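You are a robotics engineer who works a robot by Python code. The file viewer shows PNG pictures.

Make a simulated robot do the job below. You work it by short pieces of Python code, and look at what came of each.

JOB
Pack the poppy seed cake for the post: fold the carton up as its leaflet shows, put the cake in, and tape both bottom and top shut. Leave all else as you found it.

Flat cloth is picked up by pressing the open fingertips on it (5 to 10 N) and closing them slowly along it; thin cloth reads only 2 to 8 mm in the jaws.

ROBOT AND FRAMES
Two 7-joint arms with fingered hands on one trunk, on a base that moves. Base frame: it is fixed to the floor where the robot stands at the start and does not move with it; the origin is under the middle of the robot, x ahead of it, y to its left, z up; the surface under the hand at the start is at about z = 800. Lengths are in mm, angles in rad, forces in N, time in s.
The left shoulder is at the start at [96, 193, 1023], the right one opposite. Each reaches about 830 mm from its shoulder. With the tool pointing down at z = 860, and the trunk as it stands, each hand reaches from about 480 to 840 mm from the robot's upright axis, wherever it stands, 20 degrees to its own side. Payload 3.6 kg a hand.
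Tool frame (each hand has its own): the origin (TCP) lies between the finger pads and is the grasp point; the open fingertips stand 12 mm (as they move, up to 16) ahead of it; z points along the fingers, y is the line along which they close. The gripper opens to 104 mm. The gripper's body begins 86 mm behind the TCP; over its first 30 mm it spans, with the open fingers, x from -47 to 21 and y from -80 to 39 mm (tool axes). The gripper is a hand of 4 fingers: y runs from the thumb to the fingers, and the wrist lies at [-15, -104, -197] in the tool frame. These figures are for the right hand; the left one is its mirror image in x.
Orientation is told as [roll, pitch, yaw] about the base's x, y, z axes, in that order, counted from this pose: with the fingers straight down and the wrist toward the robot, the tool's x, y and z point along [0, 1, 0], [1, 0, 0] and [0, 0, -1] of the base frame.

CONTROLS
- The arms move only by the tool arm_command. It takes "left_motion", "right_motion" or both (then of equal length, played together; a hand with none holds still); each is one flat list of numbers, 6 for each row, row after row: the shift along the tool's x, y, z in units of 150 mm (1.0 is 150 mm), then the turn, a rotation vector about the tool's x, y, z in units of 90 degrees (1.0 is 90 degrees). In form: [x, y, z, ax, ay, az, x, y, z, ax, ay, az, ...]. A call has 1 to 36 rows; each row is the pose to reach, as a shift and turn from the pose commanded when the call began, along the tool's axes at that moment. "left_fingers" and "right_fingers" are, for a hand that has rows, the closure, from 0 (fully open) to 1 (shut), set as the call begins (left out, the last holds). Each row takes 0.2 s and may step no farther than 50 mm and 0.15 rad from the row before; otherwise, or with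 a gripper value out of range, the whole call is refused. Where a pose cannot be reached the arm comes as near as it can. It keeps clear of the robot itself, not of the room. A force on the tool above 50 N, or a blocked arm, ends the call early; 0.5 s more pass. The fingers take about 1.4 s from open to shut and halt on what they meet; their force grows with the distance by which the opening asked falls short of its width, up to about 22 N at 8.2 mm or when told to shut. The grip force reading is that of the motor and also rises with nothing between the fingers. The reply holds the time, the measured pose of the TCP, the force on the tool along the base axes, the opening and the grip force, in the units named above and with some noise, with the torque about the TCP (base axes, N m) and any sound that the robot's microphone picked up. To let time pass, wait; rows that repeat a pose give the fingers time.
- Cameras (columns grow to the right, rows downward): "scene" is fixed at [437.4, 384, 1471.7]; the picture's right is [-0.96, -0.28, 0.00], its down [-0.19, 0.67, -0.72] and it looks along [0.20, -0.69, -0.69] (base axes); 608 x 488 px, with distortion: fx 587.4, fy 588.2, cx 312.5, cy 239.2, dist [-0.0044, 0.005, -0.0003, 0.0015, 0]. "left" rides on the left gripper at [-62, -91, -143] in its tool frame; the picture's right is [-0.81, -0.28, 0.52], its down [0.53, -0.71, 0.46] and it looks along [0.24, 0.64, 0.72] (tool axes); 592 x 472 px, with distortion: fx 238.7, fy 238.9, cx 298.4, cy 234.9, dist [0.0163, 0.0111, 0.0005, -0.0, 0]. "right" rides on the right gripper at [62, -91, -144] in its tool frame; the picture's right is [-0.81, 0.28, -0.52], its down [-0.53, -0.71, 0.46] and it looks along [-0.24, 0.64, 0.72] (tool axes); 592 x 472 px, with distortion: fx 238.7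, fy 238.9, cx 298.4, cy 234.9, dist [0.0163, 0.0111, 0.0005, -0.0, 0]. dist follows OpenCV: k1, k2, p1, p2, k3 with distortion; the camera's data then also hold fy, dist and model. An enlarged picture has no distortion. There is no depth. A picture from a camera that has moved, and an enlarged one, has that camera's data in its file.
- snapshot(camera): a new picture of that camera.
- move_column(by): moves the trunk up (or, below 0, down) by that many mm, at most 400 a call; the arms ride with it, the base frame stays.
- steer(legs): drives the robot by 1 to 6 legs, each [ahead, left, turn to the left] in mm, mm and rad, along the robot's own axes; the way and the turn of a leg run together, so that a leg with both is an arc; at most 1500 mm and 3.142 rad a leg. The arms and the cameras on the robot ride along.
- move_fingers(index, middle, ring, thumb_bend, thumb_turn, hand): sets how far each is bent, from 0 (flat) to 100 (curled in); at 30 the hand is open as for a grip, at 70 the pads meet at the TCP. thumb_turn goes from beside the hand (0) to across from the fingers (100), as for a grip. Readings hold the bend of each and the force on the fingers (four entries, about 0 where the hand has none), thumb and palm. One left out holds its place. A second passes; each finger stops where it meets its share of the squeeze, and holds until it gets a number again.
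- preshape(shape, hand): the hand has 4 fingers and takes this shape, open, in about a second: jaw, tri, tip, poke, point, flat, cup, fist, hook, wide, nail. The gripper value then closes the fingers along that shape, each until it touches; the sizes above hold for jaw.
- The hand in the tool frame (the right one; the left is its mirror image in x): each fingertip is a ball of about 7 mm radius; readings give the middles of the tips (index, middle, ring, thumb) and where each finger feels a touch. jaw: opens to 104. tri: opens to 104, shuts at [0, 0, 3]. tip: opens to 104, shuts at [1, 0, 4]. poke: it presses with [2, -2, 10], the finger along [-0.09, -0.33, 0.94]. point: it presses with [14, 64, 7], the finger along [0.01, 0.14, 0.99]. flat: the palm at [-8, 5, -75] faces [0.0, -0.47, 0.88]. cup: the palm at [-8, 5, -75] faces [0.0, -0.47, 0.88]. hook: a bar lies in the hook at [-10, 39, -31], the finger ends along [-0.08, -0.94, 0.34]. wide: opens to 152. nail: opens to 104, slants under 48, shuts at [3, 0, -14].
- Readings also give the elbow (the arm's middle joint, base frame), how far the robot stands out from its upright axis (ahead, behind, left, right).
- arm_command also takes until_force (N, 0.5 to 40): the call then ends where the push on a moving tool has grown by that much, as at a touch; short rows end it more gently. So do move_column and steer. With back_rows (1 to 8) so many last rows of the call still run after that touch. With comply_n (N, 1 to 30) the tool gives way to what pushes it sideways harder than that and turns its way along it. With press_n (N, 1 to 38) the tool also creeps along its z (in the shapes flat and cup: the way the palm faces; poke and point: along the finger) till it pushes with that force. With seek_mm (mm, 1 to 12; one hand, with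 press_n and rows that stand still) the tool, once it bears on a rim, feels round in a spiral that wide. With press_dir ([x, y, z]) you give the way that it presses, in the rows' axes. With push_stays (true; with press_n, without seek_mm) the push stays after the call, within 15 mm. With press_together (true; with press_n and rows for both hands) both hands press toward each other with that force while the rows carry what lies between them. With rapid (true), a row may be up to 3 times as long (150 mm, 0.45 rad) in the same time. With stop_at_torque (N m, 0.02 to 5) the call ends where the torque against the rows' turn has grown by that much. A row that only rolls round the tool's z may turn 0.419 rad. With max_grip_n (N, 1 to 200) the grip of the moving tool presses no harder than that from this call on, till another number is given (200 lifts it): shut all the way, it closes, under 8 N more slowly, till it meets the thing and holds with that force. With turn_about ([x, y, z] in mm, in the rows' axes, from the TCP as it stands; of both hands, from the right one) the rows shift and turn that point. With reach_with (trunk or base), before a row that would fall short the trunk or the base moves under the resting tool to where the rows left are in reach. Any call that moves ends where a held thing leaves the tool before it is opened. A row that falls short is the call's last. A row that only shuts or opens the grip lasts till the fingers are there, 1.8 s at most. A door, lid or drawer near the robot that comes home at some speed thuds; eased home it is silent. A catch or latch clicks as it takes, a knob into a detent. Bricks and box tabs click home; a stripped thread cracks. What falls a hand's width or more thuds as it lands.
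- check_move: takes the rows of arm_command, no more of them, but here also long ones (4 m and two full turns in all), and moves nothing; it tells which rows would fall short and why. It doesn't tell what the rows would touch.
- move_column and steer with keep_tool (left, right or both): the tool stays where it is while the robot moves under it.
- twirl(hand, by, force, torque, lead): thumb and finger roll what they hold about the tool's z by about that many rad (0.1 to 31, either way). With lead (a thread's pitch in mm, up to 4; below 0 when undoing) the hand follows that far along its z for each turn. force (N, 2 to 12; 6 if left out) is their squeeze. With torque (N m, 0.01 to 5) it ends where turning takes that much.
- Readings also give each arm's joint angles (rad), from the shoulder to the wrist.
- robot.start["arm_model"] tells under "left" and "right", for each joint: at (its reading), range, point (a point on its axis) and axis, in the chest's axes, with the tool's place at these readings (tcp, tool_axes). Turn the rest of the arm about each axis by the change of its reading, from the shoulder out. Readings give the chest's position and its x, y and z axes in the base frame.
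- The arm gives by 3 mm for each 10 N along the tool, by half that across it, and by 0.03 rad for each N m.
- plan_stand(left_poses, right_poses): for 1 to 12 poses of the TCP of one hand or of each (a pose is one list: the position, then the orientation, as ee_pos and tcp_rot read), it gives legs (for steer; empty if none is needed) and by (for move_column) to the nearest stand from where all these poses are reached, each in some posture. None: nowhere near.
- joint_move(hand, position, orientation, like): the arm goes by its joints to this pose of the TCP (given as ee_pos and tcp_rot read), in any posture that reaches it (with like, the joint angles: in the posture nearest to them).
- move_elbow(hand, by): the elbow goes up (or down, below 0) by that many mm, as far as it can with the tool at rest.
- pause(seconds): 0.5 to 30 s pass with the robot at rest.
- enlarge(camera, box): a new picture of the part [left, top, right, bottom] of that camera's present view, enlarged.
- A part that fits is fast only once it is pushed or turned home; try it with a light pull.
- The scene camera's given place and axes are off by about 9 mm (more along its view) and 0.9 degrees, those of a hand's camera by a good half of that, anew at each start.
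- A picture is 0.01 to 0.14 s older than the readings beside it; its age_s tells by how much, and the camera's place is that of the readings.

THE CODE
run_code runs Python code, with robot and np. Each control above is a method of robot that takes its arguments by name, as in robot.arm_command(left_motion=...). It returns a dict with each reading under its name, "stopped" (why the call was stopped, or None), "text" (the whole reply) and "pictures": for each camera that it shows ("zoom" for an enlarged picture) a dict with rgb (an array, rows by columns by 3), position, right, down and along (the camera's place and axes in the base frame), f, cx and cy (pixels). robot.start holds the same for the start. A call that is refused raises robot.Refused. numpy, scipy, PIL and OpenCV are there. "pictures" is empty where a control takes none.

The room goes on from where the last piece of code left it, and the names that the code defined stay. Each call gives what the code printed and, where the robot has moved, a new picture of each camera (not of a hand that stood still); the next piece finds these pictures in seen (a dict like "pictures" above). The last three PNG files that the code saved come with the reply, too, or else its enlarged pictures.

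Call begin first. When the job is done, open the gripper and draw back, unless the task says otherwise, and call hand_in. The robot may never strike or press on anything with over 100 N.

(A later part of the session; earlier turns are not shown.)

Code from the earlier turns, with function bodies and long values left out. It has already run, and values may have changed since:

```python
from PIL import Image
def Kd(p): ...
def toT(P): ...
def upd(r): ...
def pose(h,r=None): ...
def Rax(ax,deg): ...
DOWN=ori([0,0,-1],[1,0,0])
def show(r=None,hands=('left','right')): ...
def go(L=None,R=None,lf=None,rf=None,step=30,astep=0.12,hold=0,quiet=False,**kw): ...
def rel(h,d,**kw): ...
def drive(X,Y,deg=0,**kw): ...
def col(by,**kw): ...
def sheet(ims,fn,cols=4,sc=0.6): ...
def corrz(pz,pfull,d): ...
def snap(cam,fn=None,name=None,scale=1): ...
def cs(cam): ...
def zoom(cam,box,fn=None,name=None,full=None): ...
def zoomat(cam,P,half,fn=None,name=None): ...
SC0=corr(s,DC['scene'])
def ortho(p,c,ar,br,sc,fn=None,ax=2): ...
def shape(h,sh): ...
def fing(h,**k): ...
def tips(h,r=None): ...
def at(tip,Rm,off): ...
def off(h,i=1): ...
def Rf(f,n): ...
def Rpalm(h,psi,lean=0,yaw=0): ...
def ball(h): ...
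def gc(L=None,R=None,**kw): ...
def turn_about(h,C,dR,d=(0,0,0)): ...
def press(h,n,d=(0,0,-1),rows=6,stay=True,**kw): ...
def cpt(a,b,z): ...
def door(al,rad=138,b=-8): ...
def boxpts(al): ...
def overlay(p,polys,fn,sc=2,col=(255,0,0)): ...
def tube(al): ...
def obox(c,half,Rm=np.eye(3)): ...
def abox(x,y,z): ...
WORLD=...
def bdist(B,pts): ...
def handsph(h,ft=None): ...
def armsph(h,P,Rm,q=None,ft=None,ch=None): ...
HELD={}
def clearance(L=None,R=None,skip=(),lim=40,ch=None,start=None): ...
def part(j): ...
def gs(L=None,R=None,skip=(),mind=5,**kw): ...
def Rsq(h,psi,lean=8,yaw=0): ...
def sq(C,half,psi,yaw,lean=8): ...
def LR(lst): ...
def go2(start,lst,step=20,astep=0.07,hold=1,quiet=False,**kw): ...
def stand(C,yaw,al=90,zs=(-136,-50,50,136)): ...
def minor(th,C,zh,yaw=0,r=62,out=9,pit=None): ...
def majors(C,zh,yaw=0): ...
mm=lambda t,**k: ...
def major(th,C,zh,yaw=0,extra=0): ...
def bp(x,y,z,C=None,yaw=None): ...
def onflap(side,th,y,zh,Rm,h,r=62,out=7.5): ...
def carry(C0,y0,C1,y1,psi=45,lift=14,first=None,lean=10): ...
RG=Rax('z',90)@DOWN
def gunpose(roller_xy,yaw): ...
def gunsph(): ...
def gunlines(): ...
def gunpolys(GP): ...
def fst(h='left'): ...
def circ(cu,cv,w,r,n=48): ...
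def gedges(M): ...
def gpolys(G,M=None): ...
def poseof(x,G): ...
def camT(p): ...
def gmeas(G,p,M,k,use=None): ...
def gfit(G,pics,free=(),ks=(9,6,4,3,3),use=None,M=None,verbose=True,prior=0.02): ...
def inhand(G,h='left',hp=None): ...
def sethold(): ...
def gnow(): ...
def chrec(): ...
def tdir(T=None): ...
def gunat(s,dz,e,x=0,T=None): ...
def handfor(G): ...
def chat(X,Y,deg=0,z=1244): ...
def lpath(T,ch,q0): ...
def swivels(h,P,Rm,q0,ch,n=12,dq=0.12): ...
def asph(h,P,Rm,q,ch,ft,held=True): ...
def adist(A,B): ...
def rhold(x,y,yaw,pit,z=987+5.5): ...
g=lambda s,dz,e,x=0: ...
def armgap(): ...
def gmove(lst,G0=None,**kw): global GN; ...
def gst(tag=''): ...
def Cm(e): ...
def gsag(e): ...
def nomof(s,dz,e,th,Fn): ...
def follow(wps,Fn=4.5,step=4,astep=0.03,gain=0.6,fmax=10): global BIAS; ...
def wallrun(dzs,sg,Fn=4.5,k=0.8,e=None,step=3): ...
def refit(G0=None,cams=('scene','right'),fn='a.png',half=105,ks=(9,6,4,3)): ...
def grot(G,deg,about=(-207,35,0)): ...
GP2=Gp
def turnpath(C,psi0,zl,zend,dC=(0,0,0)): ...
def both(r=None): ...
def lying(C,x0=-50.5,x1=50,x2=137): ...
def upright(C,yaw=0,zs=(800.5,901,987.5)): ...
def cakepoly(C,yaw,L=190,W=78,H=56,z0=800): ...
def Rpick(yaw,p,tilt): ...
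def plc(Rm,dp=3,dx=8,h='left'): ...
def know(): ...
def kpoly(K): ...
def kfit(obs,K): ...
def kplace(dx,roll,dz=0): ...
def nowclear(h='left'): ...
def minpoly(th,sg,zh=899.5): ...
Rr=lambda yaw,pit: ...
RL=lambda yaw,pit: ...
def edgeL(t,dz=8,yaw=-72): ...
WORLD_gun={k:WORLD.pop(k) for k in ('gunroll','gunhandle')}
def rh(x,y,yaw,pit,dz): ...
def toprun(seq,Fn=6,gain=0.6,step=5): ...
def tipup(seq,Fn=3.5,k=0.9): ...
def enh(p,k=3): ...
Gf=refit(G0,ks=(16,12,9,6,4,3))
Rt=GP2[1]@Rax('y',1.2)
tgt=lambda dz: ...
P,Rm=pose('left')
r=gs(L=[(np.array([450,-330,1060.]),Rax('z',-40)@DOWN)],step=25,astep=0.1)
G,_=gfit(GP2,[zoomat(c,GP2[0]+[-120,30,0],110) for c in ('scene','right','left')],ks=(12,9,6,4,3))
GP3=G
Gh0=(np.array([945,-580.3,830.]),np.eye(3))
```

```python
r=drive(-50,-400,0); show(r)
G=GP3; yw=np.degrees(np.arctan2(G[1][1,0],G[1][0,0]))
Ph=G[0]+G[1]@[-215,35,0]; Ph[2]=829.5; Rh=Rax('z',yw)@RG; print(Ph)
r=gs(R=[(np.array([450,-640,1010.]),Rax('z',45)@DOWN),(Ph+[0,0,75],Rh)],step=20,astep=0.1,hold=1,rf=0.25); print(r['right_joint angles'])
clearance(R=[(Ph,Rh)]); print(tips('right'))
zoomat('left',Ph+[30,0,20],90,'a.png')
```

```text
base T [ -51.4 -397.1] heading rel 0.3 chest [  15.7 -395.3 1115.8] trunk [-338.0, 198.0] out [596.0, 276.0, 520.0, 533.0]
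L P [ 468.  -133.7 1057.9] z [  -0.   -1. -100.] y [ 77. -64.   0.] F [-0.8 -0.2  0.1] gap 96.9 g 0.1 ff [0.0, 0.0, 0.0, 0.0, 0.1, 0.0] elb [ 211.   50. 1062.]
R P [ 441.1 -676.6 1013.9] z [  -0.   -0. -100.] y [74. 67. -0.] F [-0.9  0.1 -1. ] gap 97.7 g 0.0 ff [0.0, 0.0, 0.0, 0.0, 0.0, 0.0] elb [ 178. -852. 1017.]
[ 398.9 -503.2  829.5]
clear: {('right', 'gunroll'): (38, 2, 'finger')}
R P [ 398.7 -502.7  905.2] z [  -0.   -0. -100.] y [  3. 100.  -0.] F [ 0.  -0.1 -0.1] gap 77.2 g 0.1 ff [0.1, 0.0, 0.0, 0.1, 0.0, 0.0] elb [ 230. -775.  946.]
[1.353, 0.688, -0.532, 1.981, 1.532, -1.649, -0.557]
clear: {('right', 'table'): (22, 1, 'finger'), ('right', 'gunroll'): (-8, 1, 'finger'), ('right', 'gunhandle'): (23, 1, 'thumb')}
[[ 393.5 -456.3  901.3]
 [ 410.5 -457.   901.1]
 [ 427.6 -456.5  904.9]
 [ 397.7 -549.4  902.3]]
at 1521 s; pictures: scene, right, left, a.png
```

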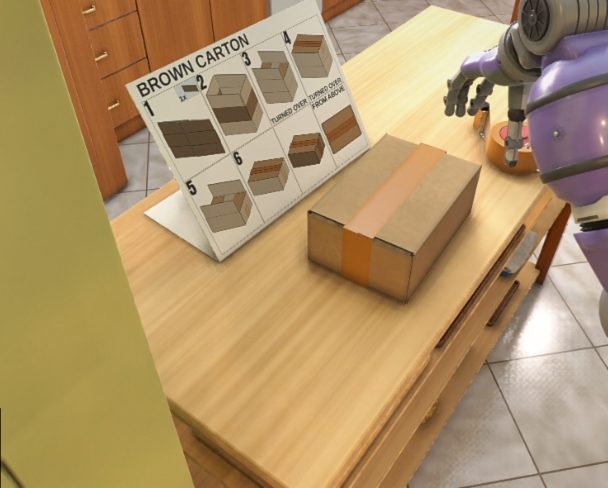

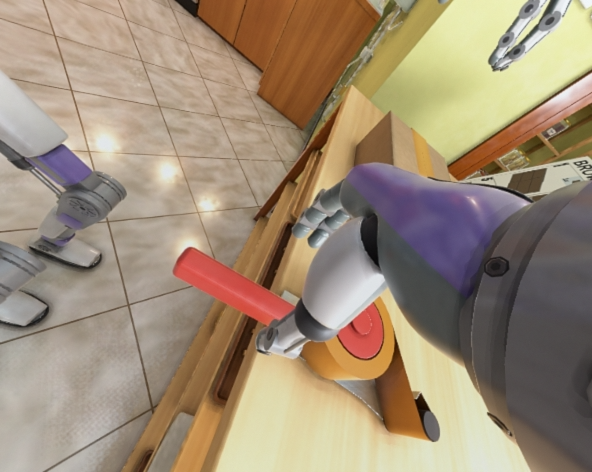

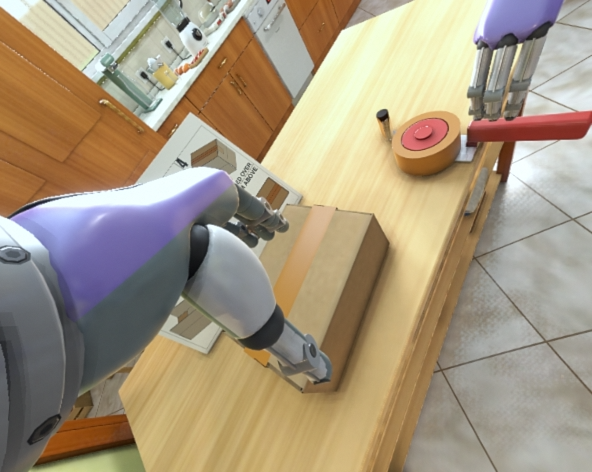

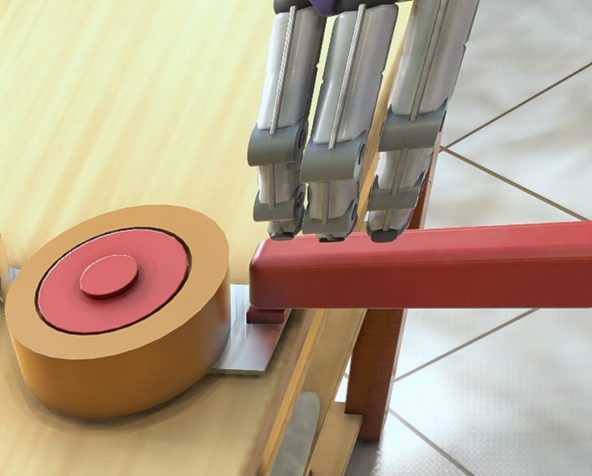

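```python
r=gc(R=(Ph,Rh),step=6,hold=2,until_force=4)
assert not r['stopped']
r=go(R=[(None,None)],rf=1.0,hold=8); print(tips('right'),r['right_moment'])
r=gc(R=(np.array([600,-520,829.5]),RG),step=7,hold=2)
print(toT(r['right_mean force']))
zoomat('left',(680,-520,830),90,'a.png');
```

```text
R P [ 397.4 -504.1  830.3] z [  -0.   -0. -100.] y [  3. 100.  -0.] F [ 0.3  0.3 -0.1] gap 77.2 g 0.0 ff [0.0, 0.0, 0.0, 0.0, 0.0, 0.0] elb [ 200. -772.  918.]
R P [ 397.4 -503.9  830.4] z [  -0.    0. -100.] y [  3. 100.   0.] F [-0.4  1.2  0.1] gap 17.0 g 22.1 ff [9.1, 7.2, 3.3, 0.0, 18.5, 0.0] elb [ 200. -772.  918.]
[[ 392.2 -490.2  827.2]
 [ 408.8 -489.9  825.9]
 [ 424.5 -491.   830.2]
 [ 396.1 -520.6  828.1]] [0.04, 0.0, 0.09]
R P [ 601.  -519.2  830.3] z [   0.    0. -100.] y [  1. 100.   0.] F [ 0.1  0.8 -1. ] gap 17.7 g 22.2 ff [10.1, 7.5, 3.4, 0.0, 20.5, 0.0] elb [ 326. -653. 1017.]
[-0.7  0.4  0.5]
at 1538 s; pictures: scene, right, a.png
```

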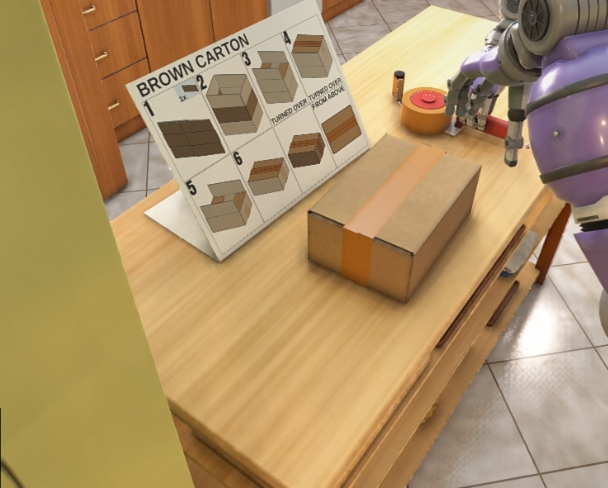

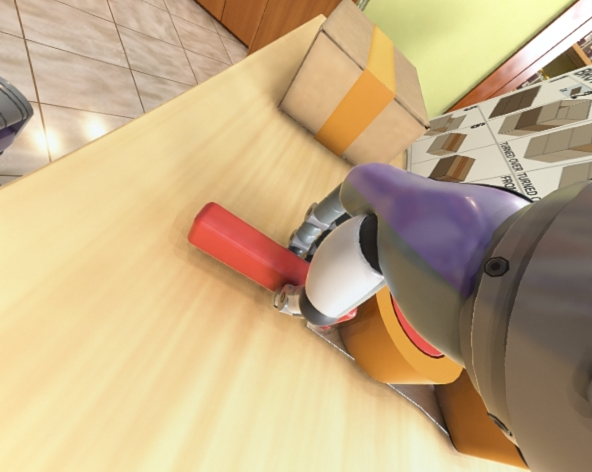

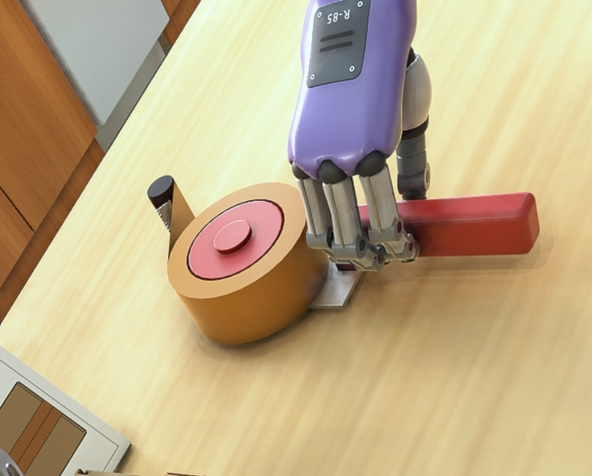

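```python
r=drive(108,-400,0,keep_tool='right'); show(r)
r=gc(R=(np.array([729,-545.3,829.5]),RG),step=7,hold=3)
G0=(np.array([945,-580.3,830.]),np.eye(3))
pics=[zoomat(c,G0[0]+[-100,40,0],70) for c in ('scene','left')]
G,_=gfit(G0,pics,ks=(14,10,7,5,3)); print(G[0],np.degrees(np.arctan2(G[1][1,0],G[1][0,0])))
sheet([overlay(p,gpolys(G0),None,sc=1,col=(0,0,255)) for p in pics],'a.png',cols=2,sc=1.3)
```

```text
base T [ 113.3 -399.8] heading rel -0.0 chest [ 176.1 -399.3 1115.8] trunk [-338.0, 199.0] out [596.0, 276.0, 519.0, 443.0]
L P [ 632.3 -142.4 1058.4] z [  -0.   -0. -100.] y [ 76. -65.   0.] F [-0.5  0.   0. ] gap 96.9 g 0.1 ff [0.0, 0.0, 0.1, 0.0, 0.1, 0.1] elb [ 376.   41. 1058.]
R P [ 604.1 -521.6  829.6] z [  -0.    0. -100.] y [  0. 100.   0.] F [ 0.5 -0.   0.3] gap 17.8 g 21.9 ff [9.6, 6.8, 2.8, 0.0, 19.1, 0.0] elb [ 383. -765.  930.]
R P [ 727.9 -545.6  828.6] z [  -0.    0. -100.] y [  0. 100.   0.] F [-1.   0.2  1.2] gap 17.8 g 21.8 ff [10.1, 6.5, 2.3, 0.0, 18.9, 0.0] elb [ 462. -700.  980.]
n [73, 151] med 0.25 {}
[ 947.3 -583.6  830.1] 1.9767791638866101
at 1550 s; pictures: scene, right, left, a.png
```

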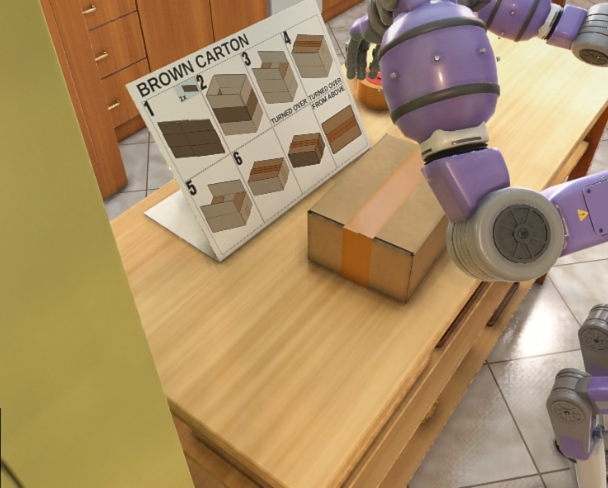

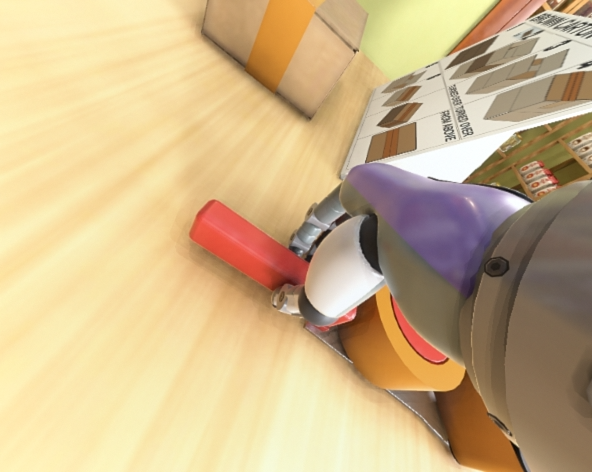

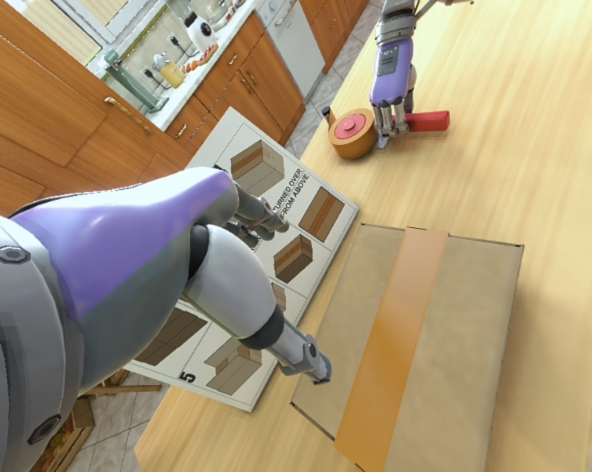

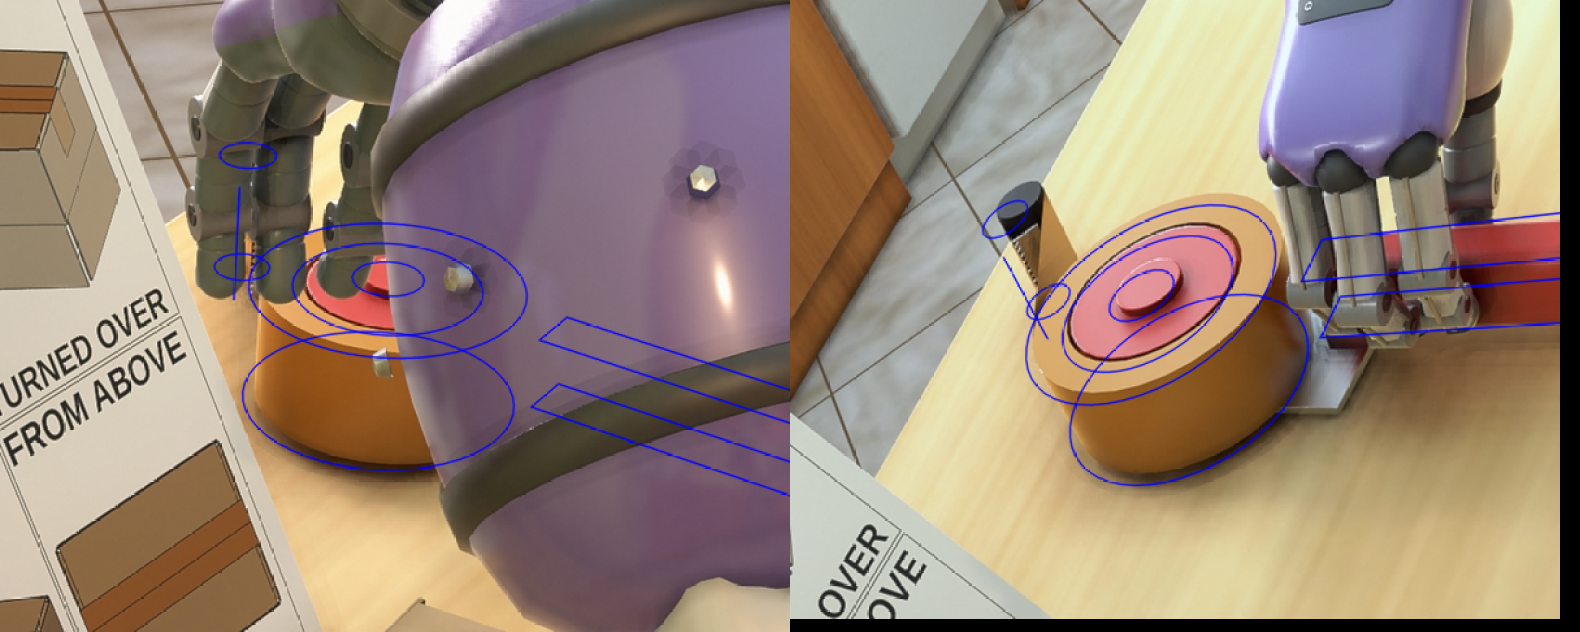

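```python
Rh=Rax('z',3.5)@RG
r=go(R=(np.array([730,-544.5,829.5]),Rh),step=3,astep=0.015,hold=2)
r=go(R=[(None,None)],rf=0.25,hold=7)
r=gc(R=[(np.array([729,-544.5,915]),Rh)],step=12,quiet=True)
r=gc(R=[(np.array([620,-620,1050.]),Rax('z',45)@DOWN)],step=25,astep=0.1,rf=0.0)
r=col(70)
r=drive(-110,-400,0); show(r)
ps=snap('scene')
Image.fromarray(np.hstack([SC0['rgb'],ps['rgb']])).resize((1824,732),Image.LANCZOS).save('a.png')
```

```text
R P [ 730.2 -544.1  830.3] z [  -0.   -0. -100.] y [ -6. 100.  -0.] F [-0.8 -0.7 -1. ] gap 17.5 g 21.9 ff [10.9, 5.9, 1.3, 0.1, 18.8, 0.0] elb [ 467. -690.  990.]
R P [ 730.2 -543.9  830.8] z [  -0.   -1. -100.] y [ -6. 100.  -0.] F [ 0.2 -0.7 -0.2] gap 78.9 g 0.1 ff [0.1, 0.0, 0.0, 0.1, 0.0, 0.1] elb [ 467. -690.  990.]
R P [ 620.5 -620.  1049.8] z [  -0.    0. -100.] y [70. 71.  0.] F [0.3 0.9 0.2] gap 101.8 g 0.1 ff [0.0, 0.0, 0.0, 0.1, 0.1, 0.0] elb [ 397. -822. 1040.]
base T [ 113.2 -399.6] heading rel -0.0 chest [ 164.7 -399.8 1183. ] trunk [-408.0, 129.0] out [596.0, 260.0, 501.0, 492.0]
base T [-110.8 -403.7] heading rel 0.0 chest [ -58.6 -400.9 1183.3] trunk [-408.0, 128.0] out [595.0, 260.0, 501.0, 492.0]
L P [ 410.6 -141.7 1128.5] z [   0.   -1. -100.] y [ 76. -64.   1.] F [-0.2  0.2  0.5] gap 96.9 g 0.1 ff [0.1, 0.0, 0.1, 0.0, 0.1, 0.0] elb [ 162.   25. 1115.]
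R P [ 399.8 -619.3 1121.2] z [   0.    0. -100.] y [70. 71.  0.] F [-0.7 -0.8 -0.4] gap 101.8 g 0.2 ff [0.0, 0.0, 0.0, 0.0, 0.1, 0.0] elb [ 173. -814. 1106.]
at 1564 s; pictures: scene, right, left, a.png
```

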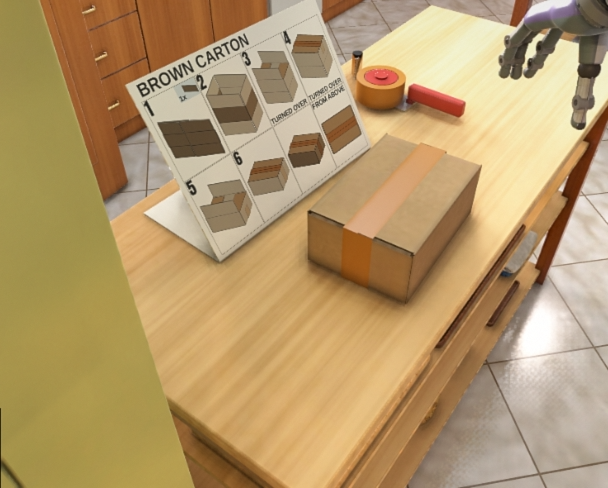

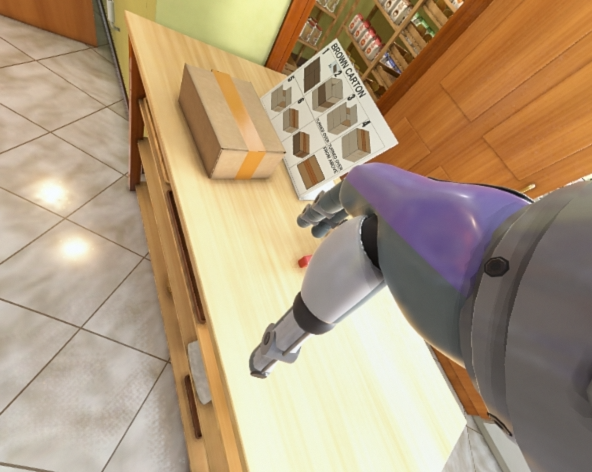

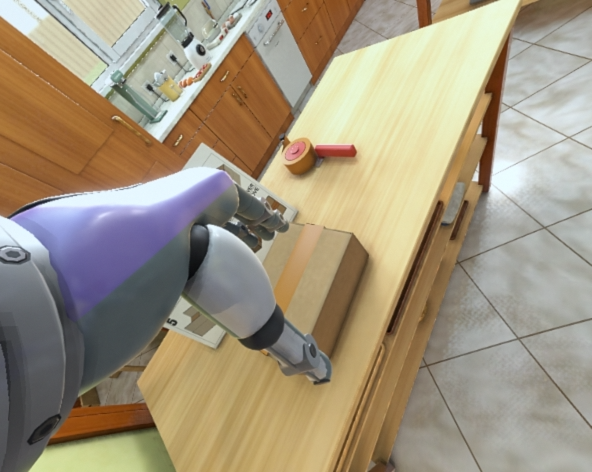

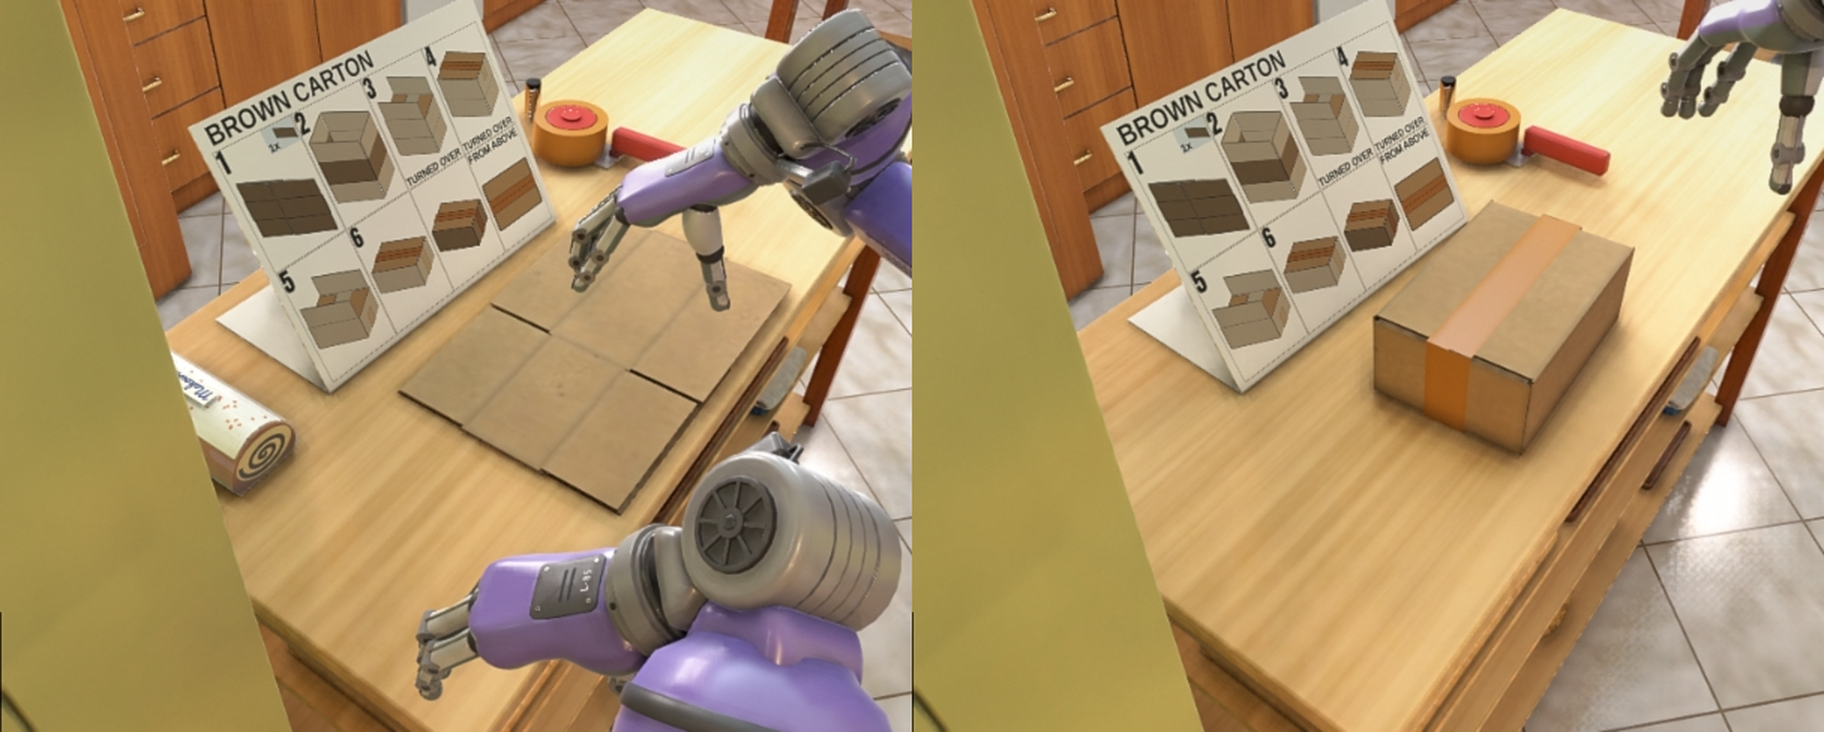

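```python
r=upd(robot.pause(seconds=30)); print([l for l in r['text'].split('\n') if 'heard' in l]); show(r)
za=zoom('scene',[235,95,375,207]); zb=zoomat('scene',np.array([592,-150,865.]),115); zc=zoomat('right',np.array([595,-200,865.]),70); zd=zoomat('scene',np.array([820,-545,830.]),80)
G,_=gfit((np.array([945,-580.3,830.]),np.eye(3)),[zd,zoomat('left',np.array([820,-545,830.]),55)],ks=(9,6,4,3)); print('gun',G[0],np.degrees(np.arctan2(G[1][1,0],G[1][0,0])))
sheet([za['rgb'],zb['rgb'],zc['rgb'],zd['rgb']],'a.png',cols=2,sc=1.3)
```

```text
[]
L P [ 410.9 -141.6 1128.2] z [   0.   -1. -100.] y [ 76. -64.   1.] F [ 0.3  0.4 -0.2] gap 96.9 g 0.0 ff [0.0, 0.0, 0.1, 0.0, 0.1, 0.0] elb [ 162.   25. 1115.]
R P [ 400.  -619.3 1121. ] z [   0.    0. -100.] y [70. 71.  0.] F [ 0.4 -0.7  0.7] gap 101.8 g 0.0 ff [0.1, 0.1, 0.0, 0.0, 0.0, 0.0] elb [ 172. -816. 1107.]
n [163, 163] med 0.25 {}
gun [ 945.8 -590.2  829.1] -1.7444557095726845
at 1598 s; pictures: scene, a.png
```

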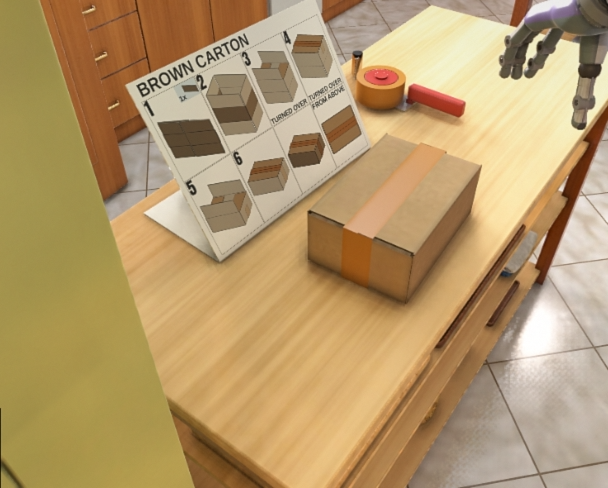

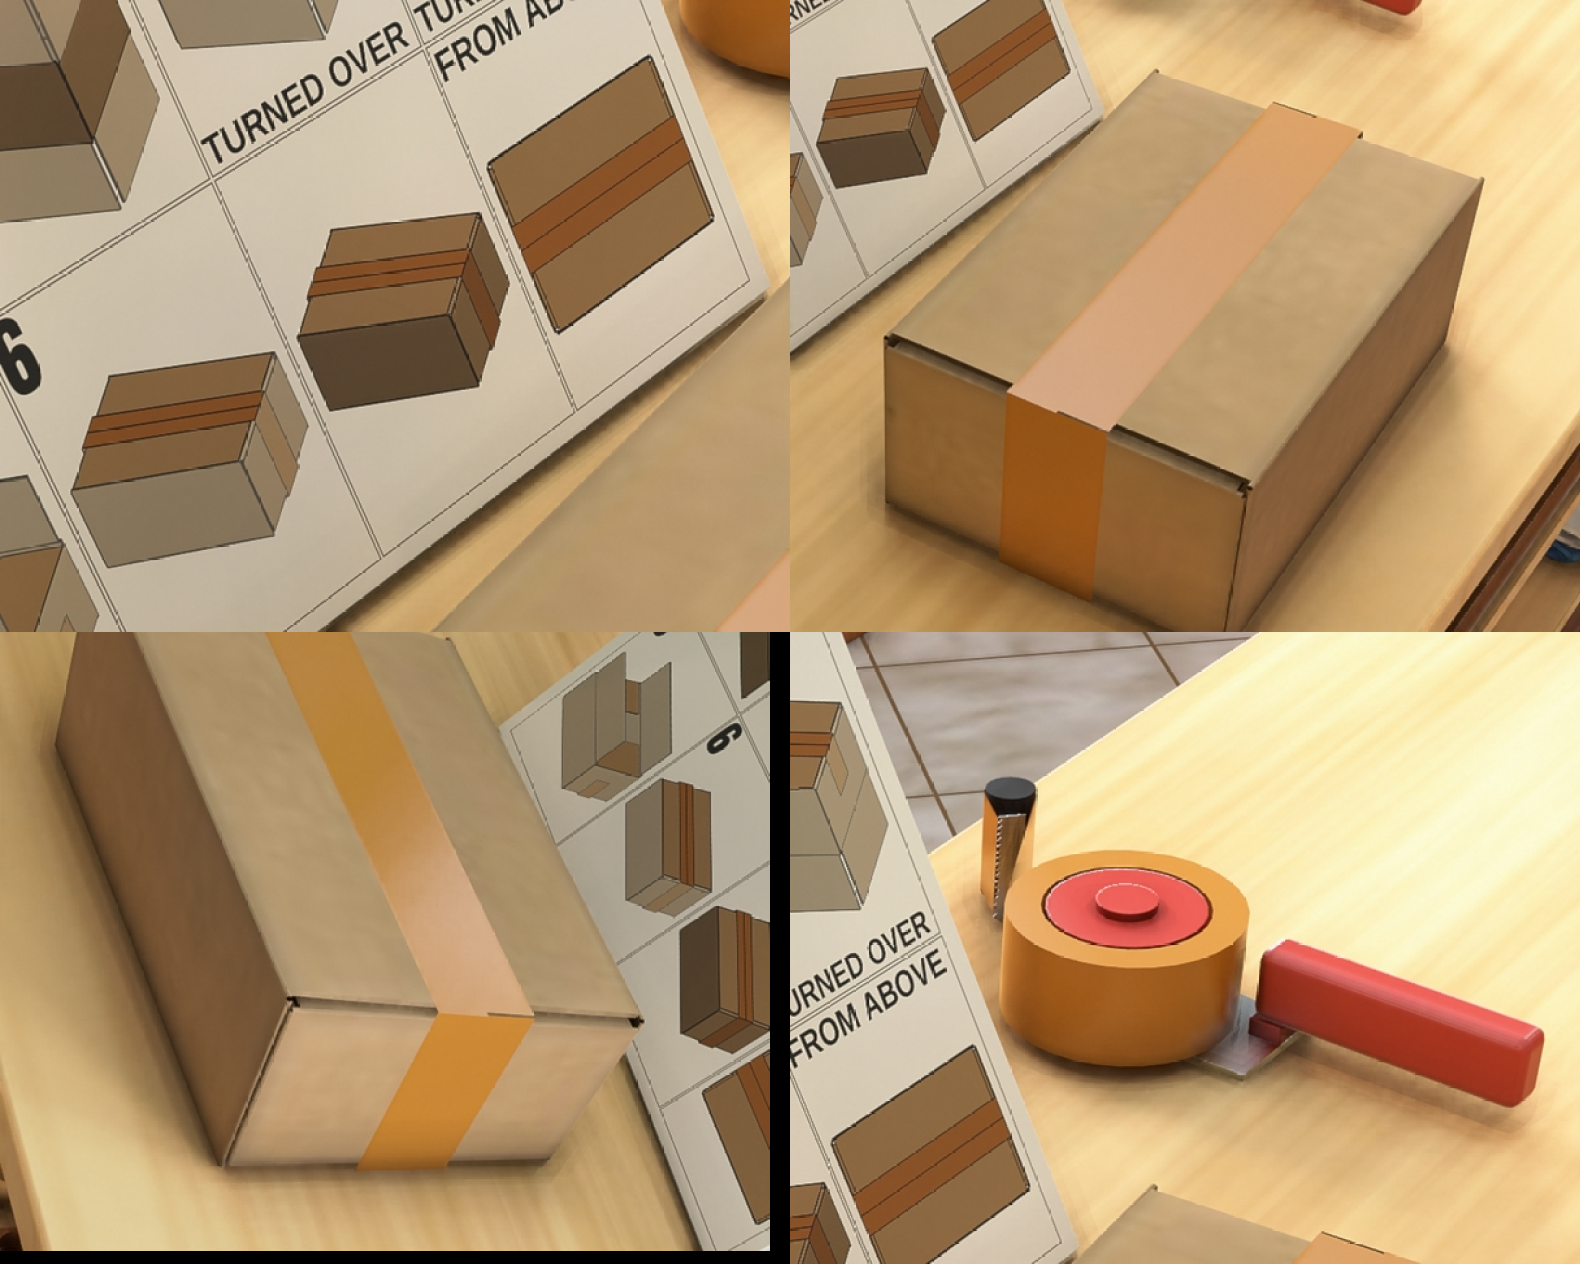

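Request:
hand_in()

```text
Handed in.
```

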